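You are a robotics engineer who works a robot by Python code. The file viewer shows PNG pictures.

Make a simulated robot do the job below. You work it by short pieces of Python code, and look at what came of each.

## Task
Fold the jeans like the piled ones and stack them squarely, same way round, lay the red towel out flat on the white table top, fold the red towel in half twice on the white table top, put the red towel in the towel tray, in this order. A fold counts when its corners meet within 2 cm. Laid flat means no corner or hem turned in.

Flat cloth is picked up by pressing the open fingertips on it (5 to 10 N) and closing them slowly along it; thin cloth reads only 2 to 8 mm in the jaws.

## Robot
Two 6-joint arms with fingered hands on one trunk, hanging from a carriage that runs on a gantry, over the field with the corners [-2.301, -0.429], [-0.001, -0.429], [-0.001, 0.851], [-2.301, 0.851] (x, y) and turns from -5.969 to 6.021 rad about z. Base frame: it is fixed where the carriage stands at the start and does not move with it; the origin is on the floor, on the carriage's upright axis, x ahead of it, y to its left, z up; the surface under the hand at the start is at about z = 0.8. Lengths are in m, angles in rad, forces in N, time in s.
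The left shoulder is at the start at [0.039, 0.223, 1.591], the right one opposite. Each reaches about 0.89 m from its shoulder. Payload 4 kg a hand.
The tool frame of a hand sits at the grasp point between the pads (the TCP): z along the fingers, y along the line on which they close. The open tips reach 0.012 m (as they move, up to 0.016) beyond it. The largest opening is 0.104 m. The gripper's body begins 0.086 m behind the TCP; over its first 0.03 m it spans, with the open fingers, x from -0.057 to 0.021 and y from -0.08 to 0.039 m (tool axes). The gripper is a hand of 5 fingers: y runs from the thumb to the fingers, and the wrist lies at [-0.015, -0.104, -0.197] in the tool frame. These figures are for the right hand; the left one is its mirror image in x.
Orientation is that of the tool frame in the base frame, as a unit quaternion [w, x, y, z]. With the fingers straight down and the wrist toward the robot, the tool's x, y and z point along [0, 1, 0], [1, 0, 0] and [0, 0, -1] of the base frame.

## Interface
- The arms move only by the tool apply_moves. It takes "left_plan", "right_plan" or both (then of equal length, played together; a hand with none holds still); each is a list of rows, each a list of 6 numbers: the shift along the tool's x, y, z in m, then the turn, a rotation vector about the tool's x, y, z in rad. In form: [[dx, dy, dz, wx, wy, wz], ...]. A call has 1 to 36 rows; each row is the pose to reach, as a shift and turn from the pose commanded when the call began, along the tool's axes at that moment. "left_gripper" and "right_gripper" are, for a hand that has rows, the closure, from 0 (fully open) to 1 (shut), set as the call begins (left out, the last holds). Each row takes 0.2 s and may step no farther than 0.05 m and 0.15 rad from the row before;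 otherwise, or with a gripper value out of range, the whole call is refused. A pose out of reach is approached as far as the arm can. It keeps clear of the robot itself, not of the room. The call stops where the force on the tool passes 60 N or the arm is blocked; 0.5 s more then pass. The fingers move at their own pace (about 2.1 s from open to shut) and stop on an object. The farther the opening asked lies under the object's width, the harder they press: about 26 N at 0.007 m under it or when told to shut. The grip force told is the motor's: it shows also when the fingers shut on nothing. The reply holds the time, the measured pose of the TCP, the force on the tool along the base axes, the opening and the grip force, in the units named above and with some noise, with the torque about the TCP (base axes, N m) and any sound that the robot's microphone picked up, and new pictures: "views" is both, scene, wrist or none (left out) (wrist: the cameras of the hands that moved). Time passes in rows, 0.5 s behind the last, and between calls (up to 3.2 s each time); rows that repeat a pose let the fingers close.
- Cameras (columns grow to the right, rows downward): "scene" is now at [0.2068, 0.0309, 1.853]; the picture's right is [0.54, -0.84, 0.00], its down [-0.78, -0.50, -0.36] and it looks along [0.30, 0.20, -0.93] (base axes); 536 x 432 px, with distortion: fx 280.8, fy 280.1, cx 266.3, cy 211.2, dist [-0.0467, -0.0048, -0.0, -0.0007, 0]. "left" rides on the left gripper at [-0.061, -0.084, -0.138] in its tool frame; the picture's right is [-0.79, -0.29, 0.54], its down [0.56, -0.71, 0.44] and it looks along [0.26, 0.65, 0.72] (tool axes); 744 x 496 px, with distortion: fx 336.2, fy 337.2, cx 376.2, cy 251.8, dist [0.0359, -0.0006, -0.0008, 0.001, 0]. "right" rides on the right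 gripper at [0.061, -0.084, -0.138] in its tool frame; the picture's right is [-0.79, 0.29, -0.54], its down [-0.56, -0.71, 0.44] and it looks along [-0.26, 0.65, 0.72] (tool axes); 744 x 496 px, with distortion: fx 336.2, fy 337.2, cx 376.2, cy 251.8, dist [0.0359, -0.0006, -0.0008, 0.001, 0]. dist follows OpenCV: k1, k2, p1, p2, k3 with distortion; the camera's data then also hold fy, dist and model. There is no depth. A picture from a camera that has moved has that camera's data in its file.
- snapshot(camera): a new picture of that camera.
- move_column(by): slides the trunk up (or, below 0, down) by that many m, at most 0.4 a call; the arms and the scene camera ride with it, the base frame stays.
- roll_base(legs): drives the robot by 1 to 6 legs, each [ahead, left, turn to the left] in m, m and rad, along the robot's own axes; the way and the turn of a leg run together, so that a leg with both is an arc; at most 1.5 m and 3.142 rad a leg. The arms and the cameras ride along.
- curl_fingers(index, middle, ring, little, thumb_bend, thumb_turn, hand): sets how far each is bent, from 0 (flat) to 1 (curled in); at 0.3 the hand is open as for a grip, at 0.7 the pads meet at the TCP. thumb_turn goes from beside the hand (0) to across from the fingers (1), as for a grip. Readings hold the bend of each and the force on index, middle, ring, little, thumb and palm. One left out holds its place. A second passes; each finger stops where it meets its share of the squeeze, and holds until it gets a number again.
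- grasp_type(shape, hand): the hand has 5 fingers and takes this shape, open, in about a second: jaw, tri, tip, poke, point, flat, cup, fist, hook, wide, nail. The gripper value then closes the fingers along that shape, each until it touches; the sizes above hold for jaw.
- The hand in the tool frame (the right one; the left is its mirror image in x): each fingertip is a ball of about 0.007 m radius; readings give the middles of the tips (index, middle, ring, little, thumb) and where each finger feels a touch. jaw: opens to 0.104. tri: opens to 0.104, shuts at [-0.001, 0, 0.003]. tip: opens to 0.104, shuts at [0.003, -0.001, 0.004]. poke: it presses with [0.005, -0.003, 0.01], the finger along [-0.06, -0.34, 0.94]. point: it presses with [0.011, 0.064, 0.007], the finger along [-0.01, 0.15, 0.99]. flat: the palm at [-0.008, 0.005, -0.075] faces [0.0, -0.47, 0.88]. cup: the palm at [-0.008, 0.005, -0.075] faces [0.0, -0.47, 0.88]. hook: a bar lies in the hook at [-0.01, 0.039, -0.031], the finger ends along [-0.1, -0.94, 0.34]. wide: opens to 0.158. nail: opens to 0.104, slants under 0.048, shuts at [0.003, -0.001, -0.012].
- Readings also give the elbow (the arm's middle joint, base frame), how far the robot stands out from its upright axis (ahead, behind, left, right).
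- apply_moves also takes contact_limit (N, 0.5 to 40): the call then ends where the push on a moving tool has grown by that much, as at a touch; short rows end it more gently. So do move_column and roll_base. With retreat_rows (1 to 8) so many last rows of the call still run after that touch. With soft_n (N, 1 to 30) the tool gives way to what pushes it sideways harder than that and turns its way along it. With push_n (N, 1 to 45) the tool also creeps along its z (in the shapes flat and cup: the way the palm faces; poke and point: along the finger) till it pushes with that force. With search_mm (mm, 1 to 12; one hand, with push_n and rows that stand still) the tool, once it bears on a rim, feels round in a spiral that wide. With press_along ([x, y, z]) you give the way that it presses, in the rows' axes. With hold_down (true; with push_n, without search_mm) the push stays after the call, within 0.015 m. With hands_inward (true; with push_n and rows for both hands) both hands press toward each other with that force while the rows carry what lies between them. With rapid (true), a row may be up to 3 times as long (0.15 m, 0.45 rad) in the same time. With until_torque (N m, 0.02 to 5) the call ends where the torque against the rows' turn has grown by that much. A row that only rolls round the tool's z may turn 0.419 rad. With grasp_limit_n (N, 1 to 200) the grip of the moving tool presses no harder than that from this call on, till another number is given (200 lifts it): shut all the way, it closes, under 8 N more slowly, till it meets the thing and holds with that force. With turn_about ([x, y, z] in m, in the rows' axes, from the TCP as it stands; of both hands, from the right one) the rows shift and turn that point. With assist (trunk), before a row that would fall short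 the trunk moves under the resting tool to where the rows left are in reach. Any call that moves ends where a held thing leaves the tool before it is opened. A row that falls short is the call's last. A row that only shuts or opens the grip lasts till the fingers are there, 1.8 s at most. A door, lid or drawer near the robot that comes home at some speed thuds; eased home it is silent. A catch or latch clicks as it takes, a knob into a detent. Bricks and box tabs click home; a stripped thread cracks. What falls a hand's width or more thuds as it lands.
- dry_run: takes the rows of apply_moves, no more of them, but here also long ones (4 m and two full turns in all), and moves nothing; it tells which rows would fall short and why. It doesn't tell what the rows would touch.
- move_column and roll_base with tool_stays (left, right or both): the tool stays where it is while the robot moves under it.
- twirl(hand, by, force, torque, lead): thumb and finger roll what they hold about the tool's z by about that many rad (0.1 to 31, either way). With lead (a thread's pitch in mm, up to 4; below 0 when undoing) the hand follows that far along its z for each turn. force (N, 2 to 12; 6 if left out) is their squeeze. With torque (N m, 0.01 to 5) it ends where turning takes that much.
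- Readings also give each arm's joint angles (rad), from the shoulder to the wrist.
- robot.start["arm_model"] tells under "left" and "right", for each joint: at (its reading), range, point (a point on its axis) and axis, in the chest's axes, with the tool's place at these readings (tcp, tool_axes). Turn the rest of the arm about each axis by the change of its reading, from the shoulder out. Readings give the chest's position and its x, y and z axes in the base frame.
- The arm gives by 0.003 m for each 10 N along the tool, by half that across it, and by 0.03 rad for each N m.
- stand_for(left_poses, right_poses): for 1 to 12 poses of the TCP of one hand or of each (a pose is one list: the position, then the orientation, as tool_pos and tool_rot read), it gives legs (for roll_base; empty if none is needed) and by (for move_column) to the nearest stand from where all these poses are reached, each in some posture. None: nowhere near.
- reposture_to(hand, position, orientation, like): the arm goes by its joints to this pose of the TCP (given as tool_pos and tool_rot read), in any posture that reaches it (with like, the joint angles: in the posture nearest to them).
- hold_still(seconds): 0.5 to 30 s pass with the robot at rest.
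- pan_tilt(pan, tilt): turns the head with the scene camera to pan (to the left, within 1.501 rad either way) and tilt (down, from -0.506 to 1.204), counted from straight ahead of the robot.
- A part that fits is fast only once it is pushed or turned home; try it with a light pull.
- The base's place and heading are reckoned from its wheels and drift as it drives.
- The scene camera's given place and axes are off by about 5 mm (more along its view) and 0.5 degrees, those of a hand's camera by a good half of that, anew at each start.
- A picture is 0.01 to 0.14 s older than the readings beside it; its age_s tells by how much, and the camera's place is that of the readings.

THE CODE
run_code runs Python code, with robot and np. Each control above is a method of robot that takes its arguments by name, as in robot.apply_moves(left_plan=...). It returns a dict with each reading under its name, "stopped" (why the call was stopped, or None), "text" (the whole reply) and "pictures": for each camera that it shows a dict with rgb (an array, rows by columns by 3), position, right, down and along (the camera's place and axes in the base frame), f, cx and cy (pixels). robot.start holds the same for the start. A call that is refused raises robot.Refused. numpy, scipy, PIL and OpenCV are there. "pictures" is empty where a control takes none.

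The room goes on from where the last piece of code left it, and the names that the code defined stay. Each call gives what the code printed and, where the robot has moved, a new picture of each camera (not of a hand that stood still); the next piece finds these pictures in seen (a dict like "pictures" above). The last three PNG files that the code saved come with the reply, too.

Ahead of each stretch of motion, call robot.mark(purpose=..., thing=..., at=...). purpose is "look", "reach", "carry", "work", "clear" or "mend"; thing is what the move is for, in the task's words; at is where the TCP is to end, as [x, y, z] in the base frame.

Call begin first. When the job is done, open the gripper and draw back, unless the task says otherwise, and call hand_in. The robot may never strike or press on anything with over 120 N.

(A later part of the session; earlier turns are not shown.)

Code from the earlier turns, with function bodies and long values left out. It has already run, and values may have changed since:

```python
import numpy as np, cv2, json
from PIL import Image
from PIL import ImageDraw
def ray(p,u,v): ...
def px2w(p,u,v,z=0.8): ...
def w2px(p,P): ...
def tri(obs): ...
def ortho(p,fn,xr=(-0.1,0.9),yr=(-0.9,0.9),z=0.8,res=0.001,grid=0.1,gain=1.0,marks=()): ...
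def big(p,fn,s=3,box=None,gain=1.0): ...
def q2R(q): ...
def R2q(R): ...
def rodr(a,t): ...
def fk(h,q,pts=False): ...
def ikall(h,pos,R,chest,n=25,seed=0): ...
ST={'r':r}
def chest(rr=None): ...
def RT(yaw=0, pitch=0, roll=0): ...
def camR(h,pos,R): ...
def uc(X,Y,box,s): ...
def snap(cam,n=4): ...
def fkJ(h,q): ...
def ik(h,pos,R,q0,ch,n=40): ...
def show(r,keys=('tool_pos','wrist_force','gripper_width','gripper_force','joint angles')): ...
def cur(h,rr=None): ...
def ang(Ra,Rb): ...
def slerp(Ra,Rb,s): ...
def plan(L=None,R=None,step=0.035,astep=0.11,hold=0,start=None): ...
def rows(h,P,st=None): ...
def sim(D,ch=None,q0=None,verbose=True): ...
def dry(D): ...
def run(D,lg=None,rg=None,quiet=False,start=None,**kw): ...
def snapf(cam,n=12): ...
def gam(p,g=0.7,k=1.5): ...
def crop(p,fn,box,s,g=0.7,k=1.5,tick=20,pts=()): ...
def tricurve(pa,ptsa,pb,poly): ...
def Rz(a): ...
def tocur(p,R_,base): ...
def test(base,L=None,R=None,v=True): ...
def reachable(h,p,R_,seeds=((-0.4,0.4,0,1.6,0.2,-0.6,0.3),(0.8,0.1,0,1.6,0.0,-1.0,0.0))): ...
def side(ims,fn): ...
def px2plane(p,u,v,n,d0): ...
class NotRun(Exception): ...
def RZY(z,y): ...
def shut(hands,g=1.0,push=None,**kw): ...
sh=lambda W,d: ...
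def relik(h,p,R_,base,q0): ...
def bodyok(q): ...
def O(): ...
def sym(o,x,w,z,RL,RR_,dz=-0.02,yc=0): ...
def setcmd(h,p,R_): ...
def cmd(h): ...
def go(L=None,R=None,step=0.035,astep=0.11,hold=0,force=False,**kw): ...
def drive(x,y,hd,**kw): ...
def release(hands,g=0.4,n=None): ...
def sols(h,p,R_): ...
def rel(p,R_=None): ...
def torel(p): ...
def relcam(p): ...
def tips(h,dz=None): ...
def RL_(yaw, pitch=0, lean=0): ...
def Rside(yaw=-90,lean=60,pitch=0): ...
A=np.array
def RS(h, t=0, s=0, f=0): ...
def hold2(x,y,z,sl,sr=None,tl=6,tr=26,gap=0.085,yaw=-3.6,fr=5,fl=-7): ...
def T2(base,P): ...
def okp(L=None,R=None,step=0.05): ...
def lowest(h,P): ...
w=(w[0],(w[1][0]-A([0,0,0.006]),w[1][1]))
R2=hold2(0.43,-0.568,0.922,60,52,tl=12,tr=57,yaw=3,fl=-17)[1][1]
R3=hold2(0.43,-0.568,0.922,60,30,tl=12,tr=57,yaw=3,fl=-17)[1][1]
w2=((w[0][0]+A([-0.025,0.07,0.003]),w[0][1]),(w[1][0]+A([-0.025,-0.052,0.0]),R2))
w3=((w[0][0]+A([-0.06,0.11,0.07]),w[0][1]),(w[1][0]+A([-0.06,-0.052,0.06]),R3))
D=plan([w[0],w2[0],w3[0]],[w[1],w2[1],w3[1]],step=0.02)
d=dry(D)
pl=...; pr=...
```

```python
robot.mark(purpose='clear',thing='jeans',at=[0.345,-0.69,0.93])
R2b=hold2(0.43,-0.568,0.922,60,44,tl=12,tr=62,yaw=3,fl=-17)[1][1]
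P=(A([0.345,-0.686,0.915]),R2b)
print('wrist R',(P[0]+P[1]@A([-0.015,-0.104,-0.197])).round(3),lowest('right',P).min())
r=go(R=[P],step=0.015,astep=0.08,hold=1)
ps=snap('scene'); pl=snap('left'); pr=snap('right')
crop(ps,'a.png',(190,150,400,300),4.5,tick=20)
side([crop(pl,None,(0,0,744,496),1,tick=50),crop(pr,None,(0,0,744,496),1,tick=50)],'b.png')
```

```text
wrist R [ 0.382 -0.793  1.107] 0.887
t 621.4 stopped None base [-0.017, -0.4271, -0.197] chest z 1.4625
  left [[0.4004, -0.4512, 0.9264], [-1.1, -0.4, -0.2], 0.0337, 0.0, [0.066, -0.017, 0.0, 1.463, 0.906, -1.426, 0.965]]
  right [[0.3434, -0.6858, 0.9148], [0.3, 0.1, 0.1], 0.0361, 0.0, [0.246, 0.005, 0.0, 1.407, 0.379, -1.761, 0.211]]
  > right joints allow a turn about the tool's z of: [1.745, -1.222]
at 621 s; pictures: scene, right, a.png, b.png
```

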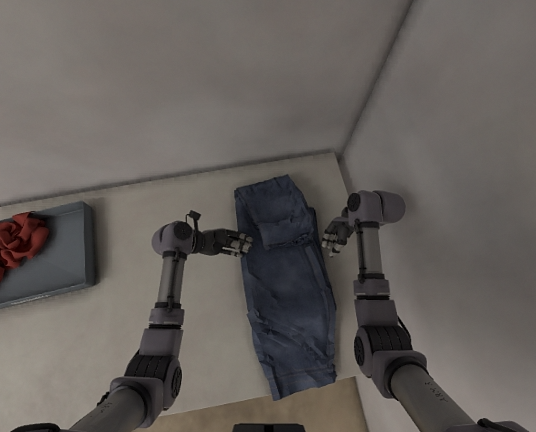

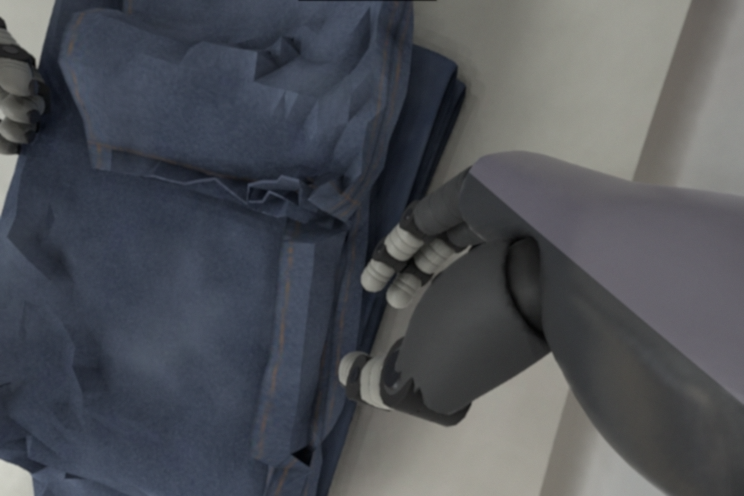

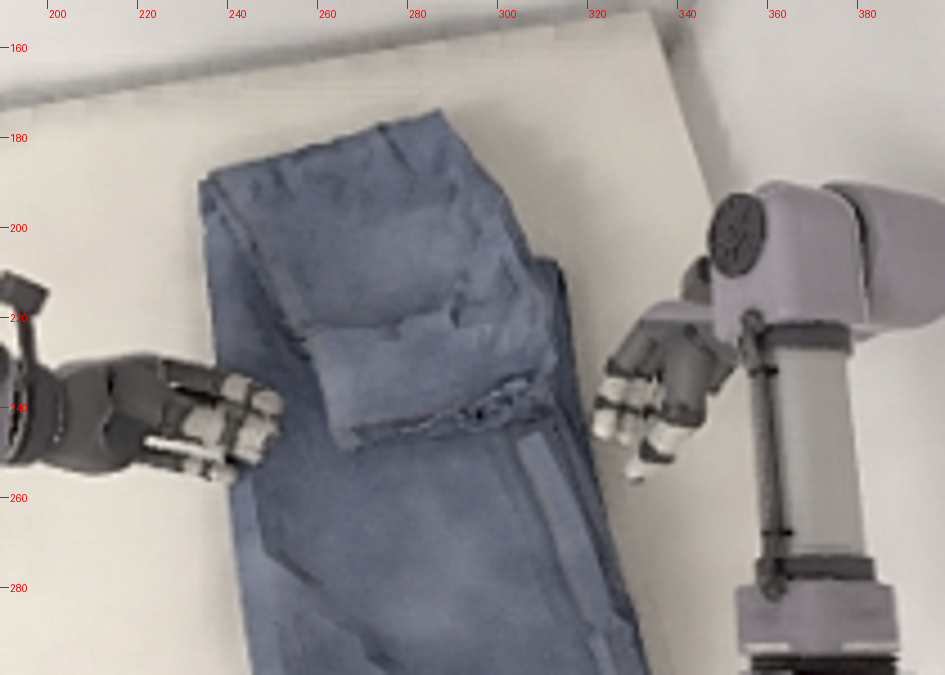

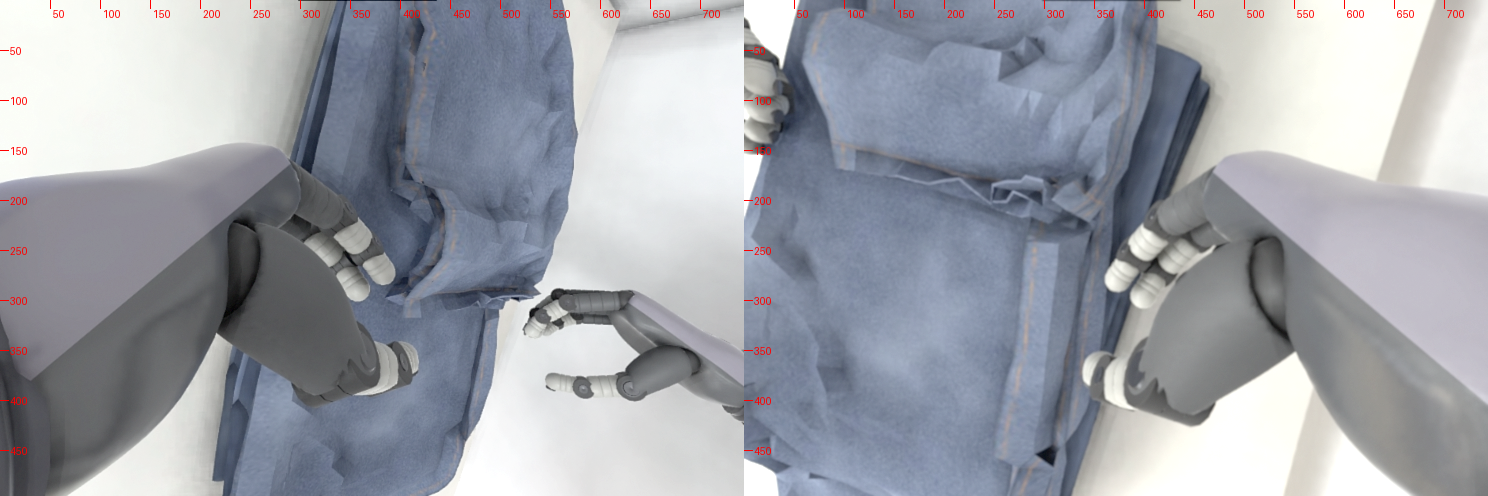

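```python
crop(pl,'a.png',(340,120,600,480),2.8,tick=20)
crop(pr,'b.png',(30,0,480,300),2.6,tick=20)
print('notch on M',tri([(pl,467,437),(pr,305,457)]))
print('hem L',tri([(pl,407,315),(pr,91,168)]),'hem R',tri([(pl,540,297),(pr,347,222)]))
print('arch L',tri([(pl,440,225),(pr,59,58)]))
```

```text
notch on M (array([ 0.234, -0.662,  0.876]), [0.004434524265426763, 0.004434524265426733])
hem L (array([ 0.385, -0.499,  0.897]), [0.002357223196384549, 0.002357223196384596]) hem R (array([ 0.396, -0.659,  0.903]), [0.005996643996153885, 0.0059966439961540545])
arch L (array([ 0.443, -0.485,  0.913]), [0.0075347398123820014, 0.007534739812382052])
at 621 s; pictures: a.png, b.png
```

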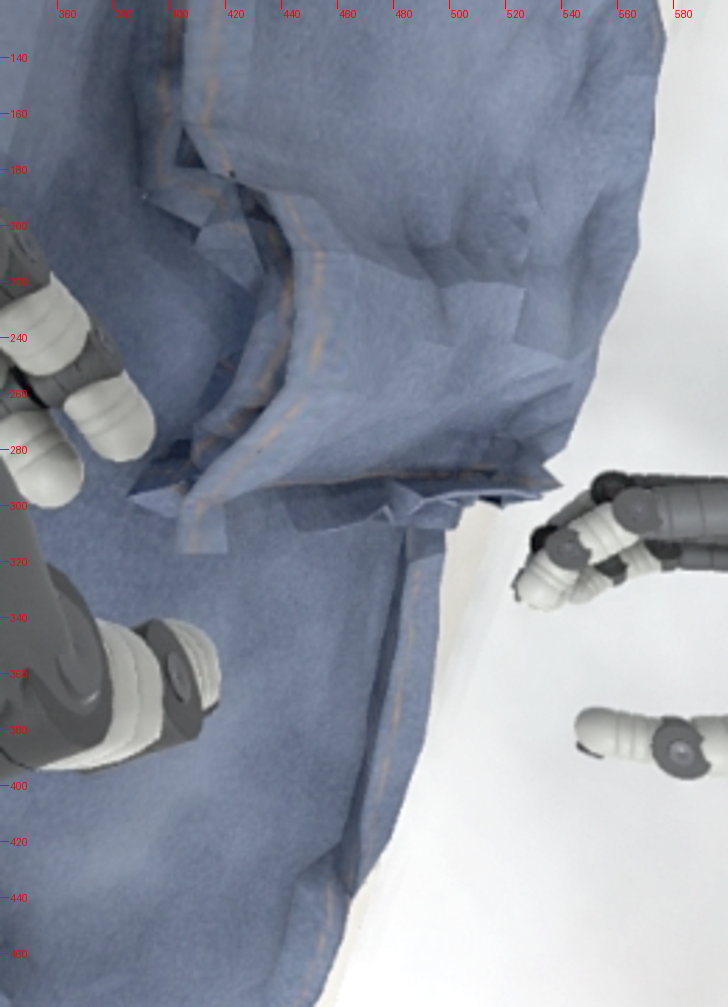

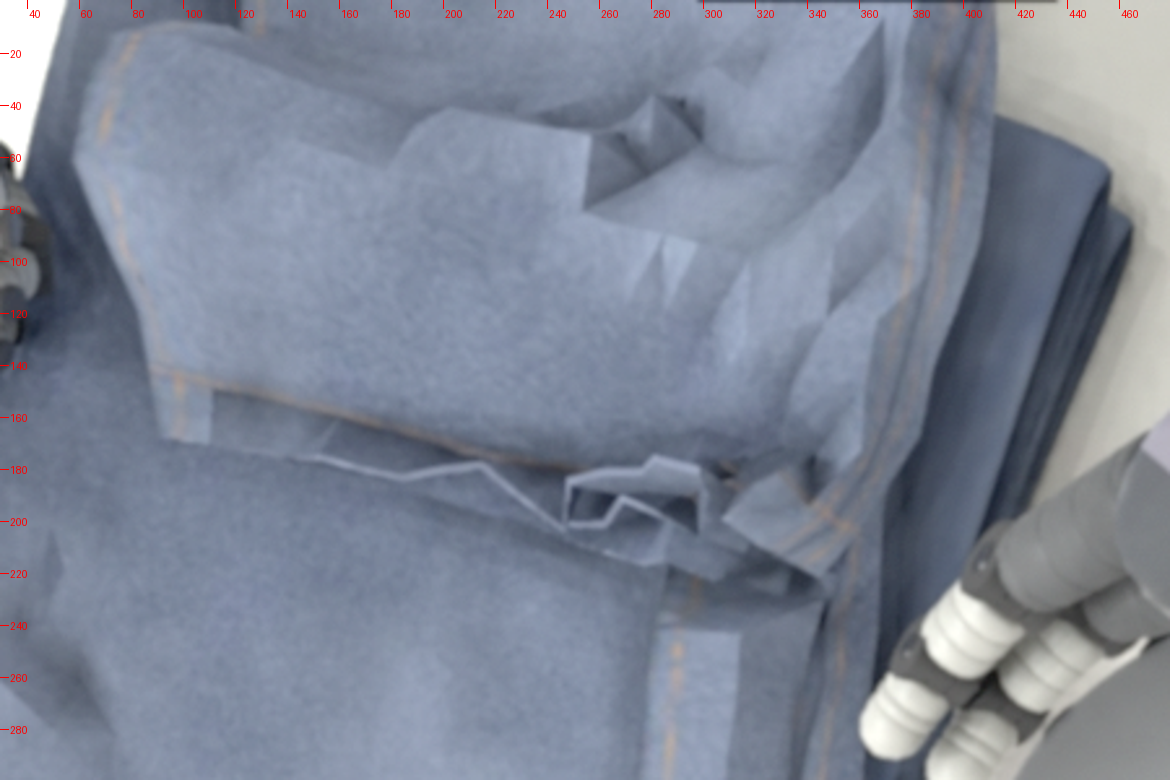

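```python
def wb(x,y,z,s,tl=40,tr=40,gap=0.115,yaw=3,sr=None):
    return hold2(x,y,z,s,sr,tl=tl,tr=tr,gap=gap,yaw=yaw,fr=0,fl=0)
def wr(h,P): return (P[0]+P[1]@A([0.015 if h=='left' else -0.015,-0.104,-0.197])).round(3)
import itertools
for cz in (1.30,1.38,1.46):
  for bx,hd in ((-0.50,-12),(-0.55,-10)):
    Ws=[wb(-0.06,-0.535,0.95,-30),wb(-0.03,-0.535,0.83,-65),wb(0.02,-0.535,0.85,-65),wb(-0.135,-0.485,0.88,-55,yaw=-5),wb(-0.05,-0.495,1.05,-20,yaw=-3)]
    f=lambda W,b:[tocur(p,R_,b) for p,R_ in W]
    b=(bx,-0.429,np.radians(hd),cz)
    D=plan(f([w[0] for w in Ws],b),f([w[1] for w in Ws],b),step=0.05,astep=0.15); ok,q=sim(D,verbose=False)
    print(cz,bx,hd,ok,len(D['left']),dry(D).split('\n')[0][:220])
print([ (wr('left',w[0]),wr('right',w[1])) for w in Ws])
```

```text
1.3 -0.5 -12 False 24 left hand would fall short: row 5, 6, 7, 8, 9, 10, 11, 12, 13, 14, 15, 16, 17, 18, 19, 20, 21, 22, 23, 24 (row 5: the arm would meet the robot's body; short by 0.014 m and 0.122 rad; another posture of the arm reaches th
1.3 -0.55 -10 False 24 left hand would fall short: row 5, 6, 7, 8, 9, 10, 11, 12, 13, 14, 15, 16, 17, 18, 19, 20, 21, 22, 23, 24 (row 5: the arm would meet the robot's body; short by 0.01 m and 0.087 rad; the last pose is in reach with the tru
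1.38 -0.5 -12 False 24 left hand would fall short: row 5, 6, 7, 8, 9, 10, 11, 12, 13, 14, 15, 16, 17, 18, 19, 20, 21, 22, 23, 24 (row 5: the arm would meet the robot's body; short by 0.003 m and 0.052 rad; the last pose is in reach with the tr
1.38 -0.55 -10 False 24 left hand would fall short: row 6, 7, 8, 9, 10, 11, 12, 13, 14, 15, 16, 17, 18, 19, 20, 21, 22, 23, 24 (row 6: the arm would meet the robot's body; short by 0.012 m and 0.14 rad; the last pose is in reach with the trunk 
1.46 -0.5 -12 False 24 left hand would fall short: row 6, 7, 8, 9, 10, 11, 12, 13, 14, 15, 16, 17, 18 (row 6: the arm would meet the robot's body; short by 0.002 m and 0.087 rad; another posture of the arm reaches the last pose; with assist th
1.46 -0.55 -10 False 24 left hand would fall short: row 7, 8, 9, 10, 11, 12, 13, 14, 15, 16, 17, 18 (row 7: the arm would meet the robot's body; short by 0.007 m and 0.157 rad; another posture of the arm reaches the last pose; with assist the r
[(array([-0.221, -0.325,  0.998]), array([-0.194, -0.76 ,  0.998])), (array([-0.192, -0.325,  0.784]), array([-0.165, -0.76 ,  0.784])), (array([-0.142, -0.325,  0.804]), array([-0.115, -0.76 ,  0.804])), (array([-0.271, -0.254,  0.861]), array([-0.305, -0.689,  0.861])), (array([-0.178, -0.27 ,  1.123]), array([-0.196, -0.706,  1.123]))]
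at 621 s; pictures: scene
```

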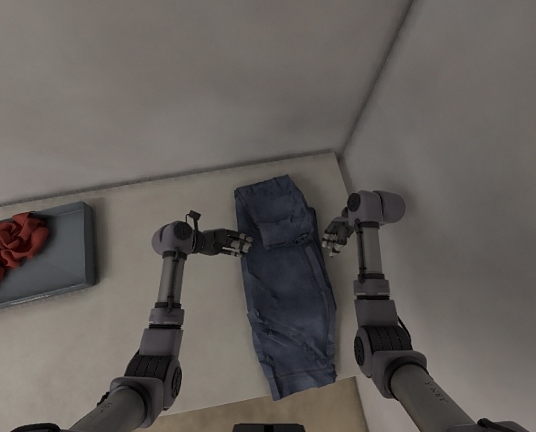

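```python
f=lambda W,b:[tocur(p,R_,b) for p,R_ in W]
for cz in (1.38,1.46):
  for bx,hd,tl,tr in ((-0.50,-18,35,35),(-0.50,-15,25,40),(-0.55,-17,30,35),(-0.50,-20,35,30)):
    k=dict(tl=tl,tr=tr)
    Ws=[wb(-0.06,-0.535,0.95,-30,**k),wb(-0.03,-0.535,0.83,-65,**k),wb(0.02,-0.535,0.85,-65,**k),wb(-0.135,-0.485,0.88,-55,yaw=-5,**k),wb(-0.05,-0.495,1.05,-20,yaw=-3,**k)]
    b=(bx,-0.429,np.radians(hd),cz)
    D=plan(f([w[0] for w in Ws],b),f([w[1] for w in Ws],b),step=0.05,astep=0.15); ok,q=sim(D,verbose=False)
    import re
    d=dry(D).split('\n'); d=[re.sub(r'(\d+), (?:\d+, )+(\d+)',r'\1..\2',l)[:150] for l in d if 'short' in l or 'every' in l]
    print(cz,bx,hd,tl,tr,ok,len(D['left']),d)
print(robot.start['arm_model']['left'])
```

```text
1.38 -0.5 -18 35 35 False 24 ["left hand would fall short: row 7..14 (row 7: the arm would meet the robot's body; short by 0.006 m and 0.087 rad; another posture of the arm reaches ", 'right hand would fall short: row 15..24 (row 15: the arm is stretched; short by 0.029 m and 0.14 rad; another posture of the arm reaches the last pose']
1.38 -0.5 -15 25 40 False 24 ['left hand would fall short: row 16 (row 16: the arm is stretched; short by 0.031 m and 0.017 rad; another posture of the arm reaches the last pose; wi', 'right hand would fall short: row 15..24 (row 15: the arm is stretched; short by 0.018 m and 0.087 rad; another posture of the arm reaches the last pos']
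1.38 -0.55 -17 30 35 False 24 ['left hand would fall short: row 15..24 (row 15: the arm is stretched; short by 0.004 m and 0.017 rad; another posture of the arm reaches the last pose', 'right hand would fall short: row 14..24 (row 14: the arm is stretched; short by 0.017 m and 0.087 rad; another posture of the arm reaches the last pos']
1.38 -0.5 -20 35 30 False 24 ["left hand would fall short: row 8..13 (row 8: the arm would meet the robot's body; short by 0.012 m and 0.157 rad; another posture of the arm reaches ", 'right hand would fall short: row 14..24 (row 14: the arm is stretched; short by 0.012 m and 0.052 rad; another posture of the arm reaches the last pos']
1.46 -0.5 -18 35 35 False 24 ['left hand would fall short: row 15..18 (row 15: the arm is stretched; short by 0.029 m and 0.14 rad; another posture of the arm reaches the last pose;', 'right hand would fall short: row 13..24 (row 13: the arm is stretched; short by 0.012 m and 0.052 rad; another posture of the arm reaches the last pos']
1.46 -0.5 -15 25 40 False 24 ['left hand would fall short: row 14..19 (row 14: the arm is stretched; short by 0.017 m and 0.087 rad; another posture of the arm reaches the last pose', 'right hand would fall short: row 14..24 (row 14: the arm is stretched; short by 0.029 m and 0.14 rad; another posture of the arm reaches the last pose']
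1.46 -0.55 -17 30 35 False 24 ['left hand would fall short: row 14..19 (row 14: the arm is stretched; short by 0.018 m and 0.087 rad; another posture of the arm reaches the last pose', 'right hand would fall short: row 13..24 (row 13: the arm is stretched; short by 0.03 m and 0.14 rad; another posture of the arm reaches the last pose;']
1.46 -0.5 -20 35 30 False 24 ['left hand would fall short: row 15..18 (row 15: the arm is stretched; short by 0.028 m and 0.14 rad; another posture of the arm reaches the last pose;', 'right hand would fall short: row 13..24 (row 13: the arm is stretched; short by 0.025 m and 0.122 rad; another posture of the arm reaches the last pos']
{'at': [-0.7854, 0.56339, 0.0, 2.19877, 0.10926, -0.7491, 0.47874], 'range': [[-1.15192, 2.96706], [-0.40143, 2.56563], [0.0, 0.0], [0.03491, 2.51327], [-2.86234, 2.86234], [-2.00713, 2.00713], [-3.00197, 3.00197]], 'point': [[0.04, 0.1523, 0.0], [0.04, 0.223, 0.0], [-0.0217, 0.2781, -0.0617], [-0.1444, 0.4067, -0.2271], [-0.0552, 0.3888, -0.2762], [0.1618, 0.3785, -0.3053], [0.1949, 0.3785, -0.3492]], 'axis': [[0.0, -1.0, 0.0], [0.7071, 0.0, -0.7072], [0.0, 0.0, 0.0], [-0.3776, -0.8455, -0.3776], [-0.9234, 0.3137, 0.2211], [-0.3679, -0.8876, -0.2772], [-0.6018, 0.0, 0.7986]], 'slides': [False, False, False, False, False, False, False], 'tcp': [0.2663, 0.3635, -0.5025], 'tool_axes': [[0.0, 1.0, -0.0001], [1.0, 0.0, 0.0], [0.0, -0.0001, -1.0]]}
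at 621 s; pictures: scene
```

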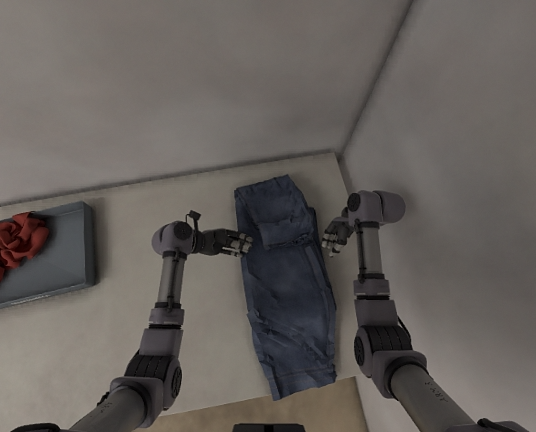

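```python
def trace(h,W,b,q0=None,step=0.04):
    P=plan(**{('L' if h=='left' else 'R'):f(W,b)},step=step,astep=0.12)[h]; q=np.array(ST['r'][h+'_joint angles'] if q0 is None else q0); ch=chest(); Q=[];E=[]
    for p,R_ in P:
        q,e=ik(h,p,R_,q,ch); Q.append(q);E.append(e)
    return np.array(Q),np.array(E)
for cz in (1.15,1.22,1.30):
  for bx,hd,tl,tr in ((-0.50,-15,25,35),(-0.55,-15,25,35),(-0.45,-18,25,35)):
    k=dict(tl=tl,tr=tr)
    Ws=[wb(-0.06,-0.535,0.92,-30,**k),wb(-0.03,-0.535,0.83,-65,**k),wb(0.02,-0.535,0.85,-65,**k),wb(-0.135,-0.485,0.88,-55,yaw=-5,**k),wb(-0.05,-0.495,1.05,-20,yaw=-3,**k)]
    b=(bx,-0.429,np.radians(hd),cz)
    D=plan(f([w[0] for w in Ws],b),f([w[1] for w in Ws],b),step=0.05,astep=0.15)
    d=dry(D).split('\n'); d=[re.sub(r'(\d+), (?:\d+, )+(\d+)',r'\1..\2',l)[:110] for l in d if 'short' in l or 'every' in l]
    print(cz,bx,hd,tl,tr,len(D['left']),d)
    for h,i in(('left',0),('right',1)):
        Q,E=trace(h,[w[i] for w in Ws[:3]],b); print('    ',h,Q[-1].round(2),E.max().round(3))
```

```text
1.15 -0.5 -15 25 35 24 ["left hand would fall short: row 6..24 (row 6: the arm would meet the robot's body; short by 0.02 m and 0.105 r", "right hand would fall short: row 21..24 (row 21: the arm would meet the robot's body; short by 0.025 m and 0.0"]
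     left [-0.11  0.12  0.    1.89  2.15 -0.57 -1.42] 0.018
     right [ 0.24  0.05  0.    1.53  1.93 -1.05 -1.16] 0.0
1.15 -0.55 -15 25 35 24 ["left hand would fall short: row 7..24 (row 7: the arm would meet the robot's body; short by 0.016 m and 0.087 ", "right hand would fall short: row 21..24 (row 21: the arm would meet the robot's body; short by 0.039 m and 0.1"]
     left [ 0.03  0.15  0.    1.73  2.19 -0.59 -1.43] 0.0
     right [ 0.4   0.02  0.    1.3   1.93 -1.08 -1.23] 0.0
1.15 -0.45 -18 25 35 24 ["left hand would fall short: row 5..24 (row 5: the arm would meet the robot's body; short by 0.005 m and 0.017 ", "right hand would fall short: row 21..24 (row 21: the arm would meet the robot's body; short by 0.028 m and 0.0"]
     left [-0.28  0.18  0.    2.02  2.32 -0.51 -1.58] 0.079
     right [ 0.13  0.03  0.    1.68  1.89 -1.09 -1.11] 0.0
1.22 -0.5 -15 25 35 24 ["left hand would fall short: row 7..24 (row 7: the arm would meet the robot's body; short by 0.021 m and 0.14 r", "right hand would fall short: row 22..24 (row 22: the arm would meet the robot's body; short by 0.032 m and 0.1"]
     left [-0.07  0.13  0.    1.59  2.41 -0.74 -1.73] 0.0
     right [ 0.29  0.06  0.    1.23  2.04 -1.16 -1.41] 0.0
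1.22 -0.55 -15 25 35 24 ["left hand would fall short: row 9..11 (row 9: the arm would meet the robot's body; short by 0.02 m and 0.14 ra", "right hand would fall short: row 22..24 (row 22: the arm would meet the robot's body; short by 0.045 m and 0.1"]
     left [ 0.07  0.14  0.    1.43  2.42 -0.77 -1.73] 0.0
     right [ 0.49  0.03  0.    0.92  2.06 -1.2  -1.52] 0.0
1.22 -0.45 -18 25 35 24 ["left hand would fall short: row 6..24 (row 6: the arm would meet the robot's body; short by 0.014 m and 0.087 ", "right hand would fall short: row 22..24 (row 22: the arm would meet the robot's body; short by 0.038 m and 0.1"]
     left [-0.24  0.17  0.    1.73  2.53 -0.71 -1.84] 0.0
     right [ 0.17  0.04  0.    1.4   2.   -1.18 -1.35] 0.0
1.3 -0.5 -15 25 35 24 ["right hand would fall short: row 23, 24 (row 23: the arm would meet the robot's body; short by 0.035 m and 0.1"]
     left [ 0.04  0.11  0.    1.17  2.54 -0.99 -1.98] 0.0
     right [ 0.53  0.06  0.    0.54  2.15 -1.4  -1.81] 0.0
1.3 -0.55 -15 25 35 24 ['right hand would fall short: row 15..24 (row 15: the arm is stretched; short by 0.004 m and 0.017 rad; the las']
     left [ 0.21  0.12  0.    0.95  2.55 -1.05 -1.99] 0.0
     right [ 0.52  0.03  0.    0.69  2.15 -1.3  -1.72] 0.032
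1.3 -0.45 -18 25 35 24 ["left hand would fall short: row 7..24 (row 7: the arm would meet the robot's body; short by 0.006 m and 0.052 ", "right hand would fall short: row 23, 24 (row 23: the arm would meet the robot's body; short by 0.046 m and 0.1"]
     left [-0.13  0.13  0.    1.34  2.63 -0.96 -2.04] 0.0
     right [ 0.31  0.04  0.    0.92  2.1  -1.34 -1.66] 0.0
at 621 s; pictures: scene
```

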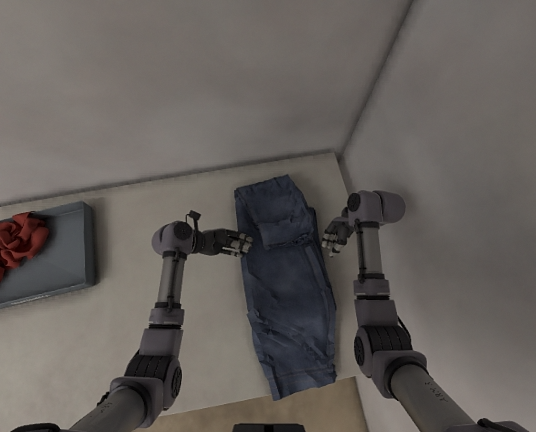

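```python
def wq(x,y,z,psl=42,psr=42,dip=28,gap=0.115,yaw=3):
    Rr=Rz(np.radians(yaw)); d=Rr@A([0,gap/2,0]); c=A([x,y,z])
    return (c+d,Rr@RT(-(90-psl),90-dip)),(c-d,Rr@RT(90-psr,90-dip))
def tst(Ws,b):
    D=plan(f([w[0] for w in Ws],b),f([w[1] for w in Ws],b),step=0.05,astep=0.15)
    d=dry(D).split('\n'); d=[re.sub(r'(\d+), (?:\d+, )+(\d+)',r'\1..\2',l)[:110] for l in d if 'short' in l or 'every' in l]
    return len(D['left']),d
for cz in (1.30,1.36):
  for bx,hd,psl,psr in ((-0.50,-14,38,38),(-0.50,-12,35,42),(-0.53,-13,38,38)):
    k=dict(psl=psl,psr=psr)
    Ws=[wq(-0.08,-0.535,0.88,**k),wq(-0.02,-0.535,0.83,**k),wq(0.025,-0.535,0.85,**k),wq(-0.135,-0.485,0.88,yaw=-5,**k),wb(-0.05,-0.495,0.96,-30,yaw=-3,tl=psl,tr=psr-8)]
    b=(bx,-0.429,np.radians(hd),cz)
    print(cz,bx,hd,psl,psr,tst(Ws,b))
    for h,i in(('left',0),('right',1)):
        Q,E=trace(h,[w[i] for w in Ws[:3]],b); print('    ',h,Q[-1].round(2),E.max().round(3))
for cz in (1.36,1.42,1.46):
    Ws=[wb(0.42,-0.53,1.07,20,yaw=-5,tl=38,tr=36),wb(0.54,-0.54,0.97,55,yaw=-5,tl=36,tr=36)]
    print('end',cz,tst(Ws,(-0.02,-0.429,np.radians(-11),cz)),wr('left',Ws[1][0]),wr('right',Ws[1][1]))
```

```text
1.3 -0.5 -14 38 38 (28, ["left hand would fall short: row 7..28 (row 7: the arm would meet the robot's body; short by 0.005 m and 0.105 "])
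     left [-0.09  0.05  0.    1.61  1.95 -0.64 -1.87] 0.0
     right [ 0.38  0.07  0.    1.01  1.85 -1.28 -1.8 ] 0.0
1.3 -0.5 -12 35 42 (28, ["left hand would fall short: row 8..21 (row 8: the arm would meet the robot's body; short by 0.008 m and 0.175 "])
     left [-0.04  0.03  0.    1.57  1.89 -0.73 -1.82] 0.0
     right [ 0.29  0.09  0.    1.15  1.89 -1.17 -1.78] 0.0
1.3 -0.53 -13 38 38 (28, ["left hand would fall short: row 8..21 (row 8: the arm would meet the robot's body; short by 0.009 m and 0.175 "])
     left [ 0.01  0.04  0.    1.51  1.95 -0.66 -1.87] 0.0
     right [ 0.51  0.07  0.    0.81  1.88 -1.29 -1.88] 0.0
1.36 -0.5 -14 38 38 (28, ["left hand would fall short: row 8..18 (row 8: the arm would meet the robot's body; short by 0.003 m and 0.105 ", 'right hand would fall short: row 18 (row 18: the arm is stretched; short by 0.004 m and 0.0 rad; another postu'])
     left [ 0.    0.07  0.    1.29  2.21 -0.76 -2.18] 0.0
     right [ 0.63  0.06  0.    0.38  1.93 -1.41 -2.19] 0.033
1.36 -0.5 -12 35 42 (28, ['every row is in reach'])
     left [ 0.05  0.05  0.    1.24  2.13 -0.83 -2.12] 0.0
     right [ 0.5   0.09  0.    0.59  1.99 -1.31 -2.13] 0.0
1.36 -0.53 -13 38 38 (28, ["left hand would fall short: row 10..16 (row 10: the arm would meet the robot's body; short by 0.005 m and 0.17", 'right hand would fall short: row 18, 19 (row 18: the arm is stretched; short by 0.024 m and 0.0 rad; another p'])
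     left [ 0.11  0.06  0.    1.16  2.2  -0.79 -2.19] 0.0
     right [ 0.47  0.06  0.    0.75  1.92 -1.29 -1.98] 0.028
end 1.36 (10, ["left hand would fall short: row 4..8 (row 4: the arm would meet the robot's body; short by 0.025 m and 0.087 r"]) [ 0.583 -0.317  1.115] [ 0.547 -0.767  1.115]
end 1.42 (10, ["left hand would fall short: row 4..7 (row 4: the arm would meet the robot's body; short by 0.014 m and 0.052 r"]) [ 0.583 -0.317  1.115] [ 0.547 -0.767  1.115]
end 1.46 (10, ["left hand would fall short: row 4..7 (row 4: the arm would meet the robot's body; short by 0.006 m and 0.035 r", 'right hand would fall short: row 10 (row 10: the arm is stretched; short by 0.009 m and 0.035 rad; the last po']) [ 0.583 -0.317  1.115] [ 0.547 -0.767  1.115]
at 621 s; pictures: scene
```

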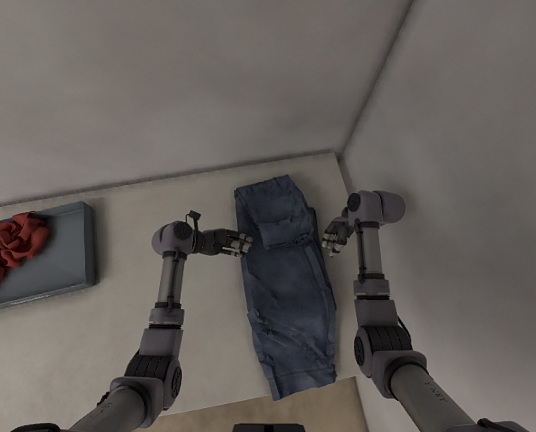

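```python
B1=(-0.50,-0.429,np.radians(-12),1.36)
pre=wq(-0.085,-0.535,0.915,psl=35,psr=42)
preL,preR=f([pre[0]],B1)[0],f([pre[1]],B1)[0]
midL=(A([0.40,-0.43,1.01]),RS('left',15,25,-8)); midR=(A([0.36,-0.66,1.01]),RS('right',50,15,0))
print(preL[0].round(3),preR[0].round(3),wr('right',midR),wr('right',preR))
D=plan([midL,preL],[midR,preR],step=0.03,astep=0.13); sim(D); d=dry(D); print(d[:300])
print('min wrist y',min(wr('right',P)[1] for P in D['right']))
```

```text
[ 0.392 -0.468  1.018] [ 0.4   -0.582  1.018] [ 0.296 -0.798  1.173] [ 0.274 -0.767  1.018]
 sim left n 19 maxdq 0.22 end [-0.35 -0.04  0.    1.85  1.85 -0.74 -1.85] min|q5| 0.69 bad []
 sim right n 19 maxdq 0.18 end [-0.06  0.18  0.    1.58  1.95 -1.11 -1.7 ] min|q5| 0.94 bad []
every row is in reach
left fingertips at the last pose, as now bent (base frame): [[0.395, -0.484, 1.036], [0.409, -0.472, 1.036], [0.421, -0.458, 1.038], [0.43, -0.438, 1.044], [0.387, -0.46, 0.993]]
right fingertips at the last pose, as now bent (base frame): [[0.404, -0.566, 1.037], [0.419, -0.57
min wrist y -0.798
at 621 s; pictures: scene
```

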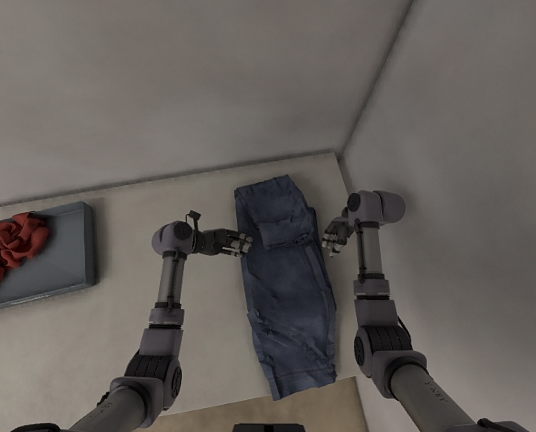

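```python
robot.mark(purpose='reach',thing='jeans',at=[-0.085,-0.535,0.915])
midR=(A([0.36,-0.648,1.01]),RS('right',52,15,0))
D=plan([midL,preL],[midR,preR],step=0.03,astep=0.13); print('min wrist y',min(wr('right',P)[1] for P in D['right'][2:]))
r=go(L=[midL,preL],R=[midR,preR],step=0.03,astep=0.13,lg=0.42,rg=0.42,quiet=True)
pA=snap('scene')
r=drive(*B1[:3]); r=robot.move_column(by=1.36-ST['r']['chest position'][2]); show(r)
ps=snap('scene'); pl=snap('left'); pr=snap('right')
crop(ps,'a.png',(130,40,430,340),3,tick=20)
side([crop(pl,None,(0,0,744,496),1,tick=50),crop(pr,None,(0,0,744,496),1,tick=50)],'b.png')
```

```text
min wrist y -0.786
t 630.7 stopped None base [-0.5045, -0.4216, -0.211] chest z 1.3595
  left [[-0.0916, -0.4746, 0.9164], [0.8, 0.0, -0.3], 0.06, 0.1, [-0.351, -0.04, 0.0, 1.85, 1.854, -0.744, -1.857]]
  right [[-0.0867, -0.5882, 0.9159], [0.0, 0.7, -0.5], 0.0579, 0.1, [-0.059, 0.185, 0.0, 1.585, 1.96, -1.107, -1.703]]
at 631 s; pictures: scene, right, left, a.png, b.png
```

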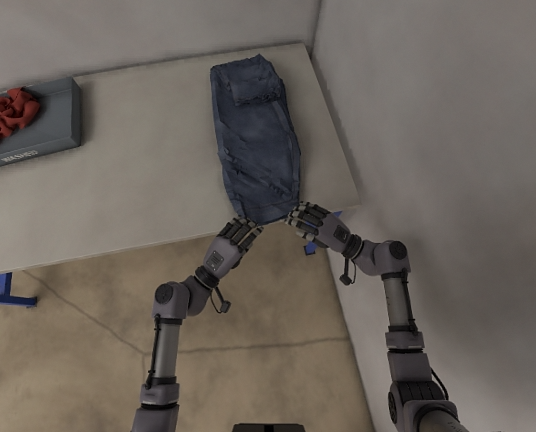

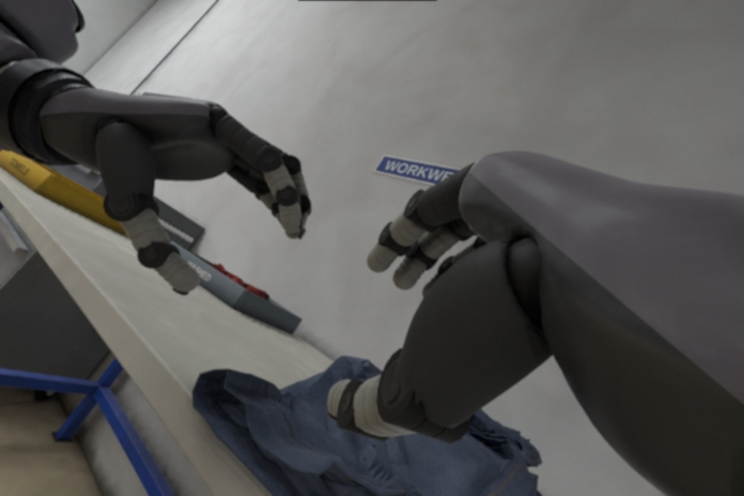

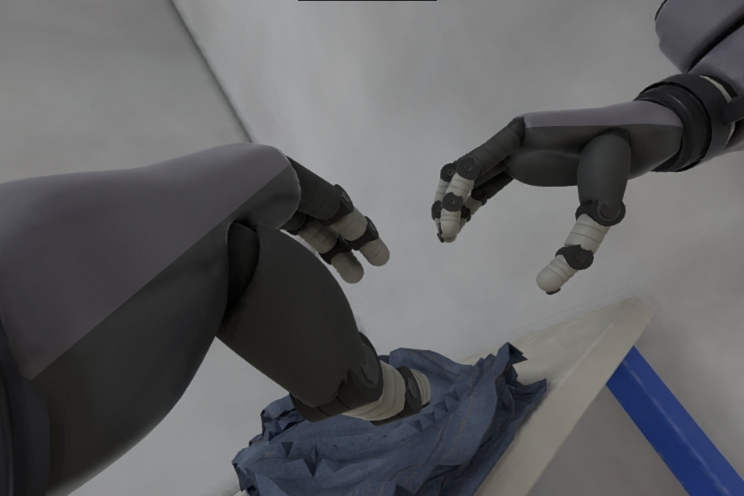

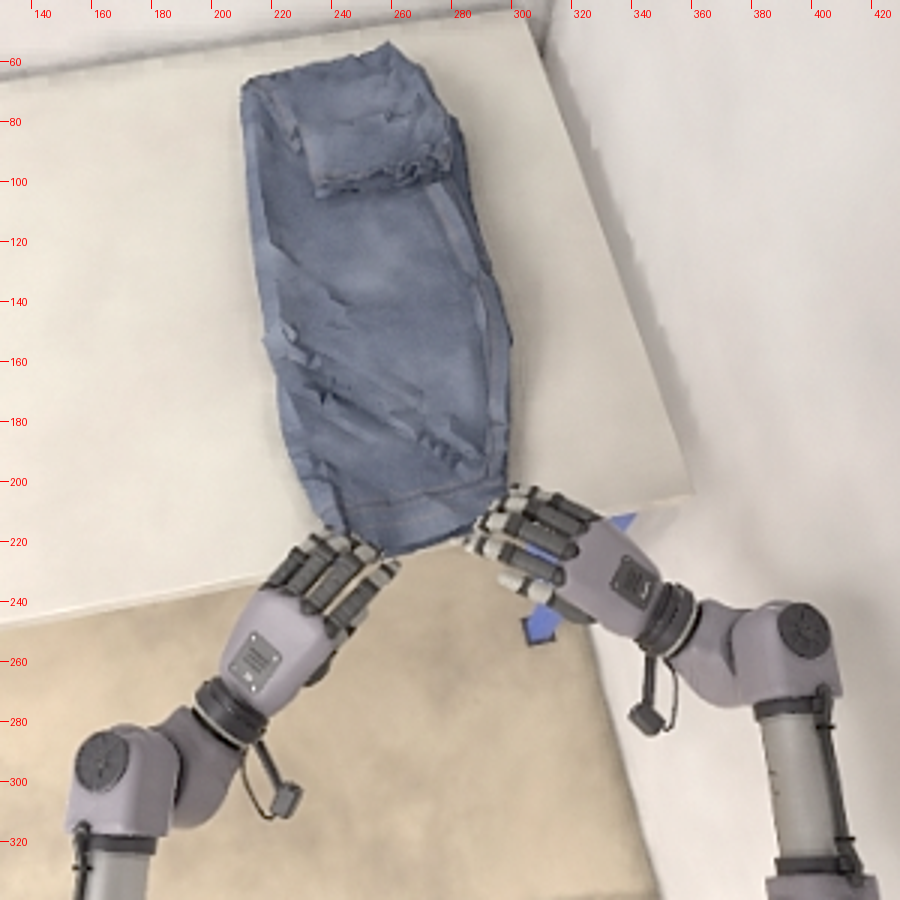

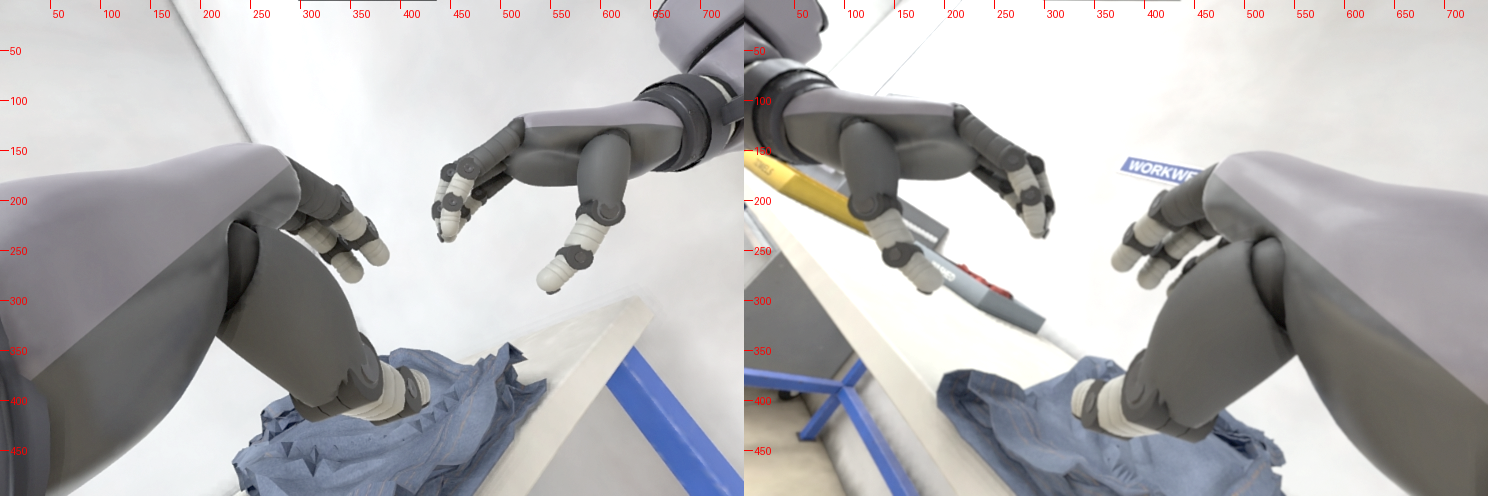

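```python
def virt(p,T,fv=1200,size=(900,600),g=0.6,k=1.6,up=(0,0,1.),marks=()):
    C=A(p['position']); a=A(T,float)-C; a/=np.linalg.norm(a); rgt=np.cross(a,up); rgt/=np.linalg.norm(rgt); dn=np.cross(a,rgt)
    U,V=np.meshgrid(np.arange(size[0])-size[0]/2,np.arange(size[1])-size[1]/2)
    P=C+(a+U[...,None]/fv*rgt+V[...,None]/fv*dn)*0.3
    uv=w2px(p,P).astype(np.float32)
    im=cv2.remap(gam(p,g,k)['rgb'],uv[...,0],uv[...,1],cv2.INTER_CUBIC); I=Image.fromarray(im); d=ImageDraw.Draw(I)
    for u in range(0,size[0],50): d.line([(u,0),(u,8)],fill=(255,0,0)); d.text((u+2,8),str(u),fill=(255,0,0))
    for v in range(50,size[1],50): d.line([(0,v),(8,v)],fill=(255,0,0)); d.text((10,v-5),str(v),fill=(255,0,0))
    pr_=lambda M:(size[0]/2+fv*((A(M)-C)@rgt)/((A(M)-C)@a),size[1]/2+fv*((A(M)-C)@dn)/((A(M)-C)@a))
    for M in marks:
        u,v=pr_(M); d.ellipse([u-3,v-3,u+3,v+3],outline=(0,255,0))
    def back(u,v):
        q=w2px(p,C+(a+(u-size[0]/2)/fv*rgt+(v-size[1]/2)/fv*dn)*0.3); return (p,float(q[0]),float(q[1]))
    return I,back
mk=[(-0.01,y,z) for y in np.arange(-0.8,-0.29,0.05) for z in (0.806,0.763)]
IL,bL=virt(pl,(0,-0.58,0.83),fv=900,marks=mk); IR,bR=virt(pr,(0,-0.48,0.83),fv=900,marks=mk)
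IL.save('a.png'); IR.save('b.png'); print(pl['position'],pr['position'])
ortho(gam(ps,0.6,1.5),'c.png',(-0.15,0.75),(-0.9,-0.2),0.82,0.001,0.05)
```

```text
[-0.239 -0.385  0.905] [-0.234 -0.674  0.905]
at 631 s; pictures: a.png, b.png, c.png
```

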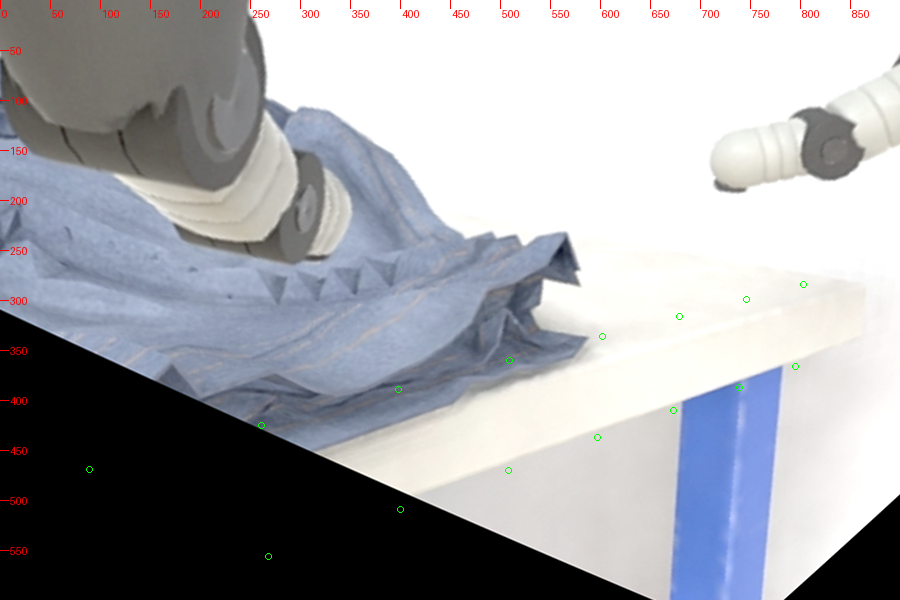

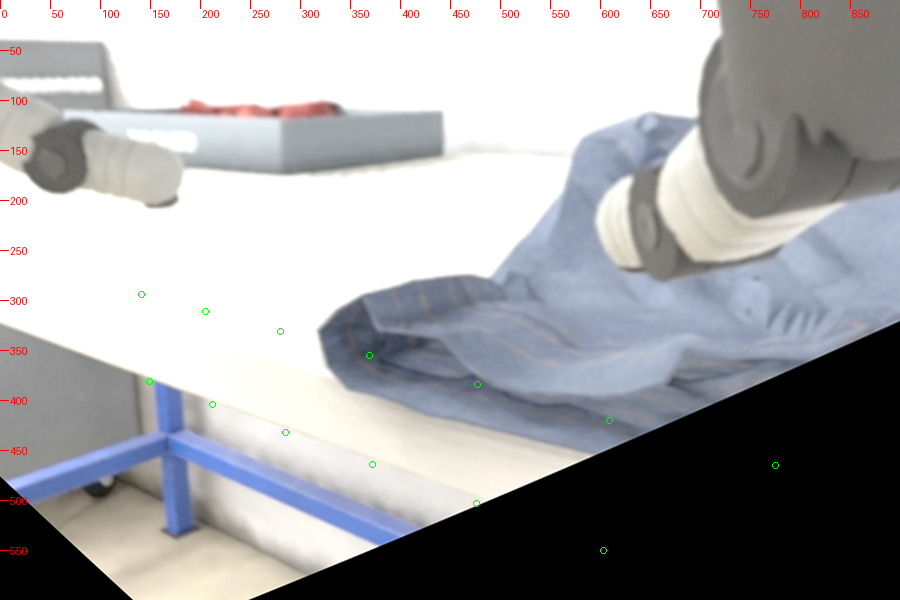

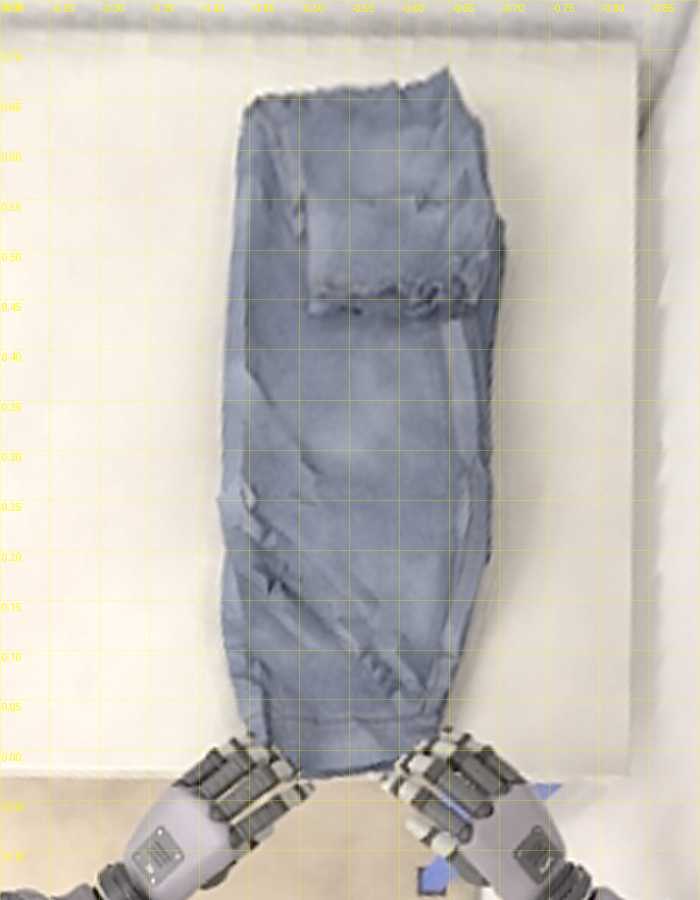

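```python
IL,bL=virt(pl,(-0.015,-0.58,0.815),fv=1800,size=(1100,600),g=1.0,k=1.9); IR,bR=virt(pr,(-0.015,-0.47,0.815),fv=1800,size=(1100,600),g=1.0,k=1.7)
IL.save('a.png'); IR.save('b.png')
crop(ps,'c.png',(200,180,370,250),7,g=1.0,k=1.7,tick=10)
```

```text
at 631 s; pictures: a.png, b.png, c.png
```

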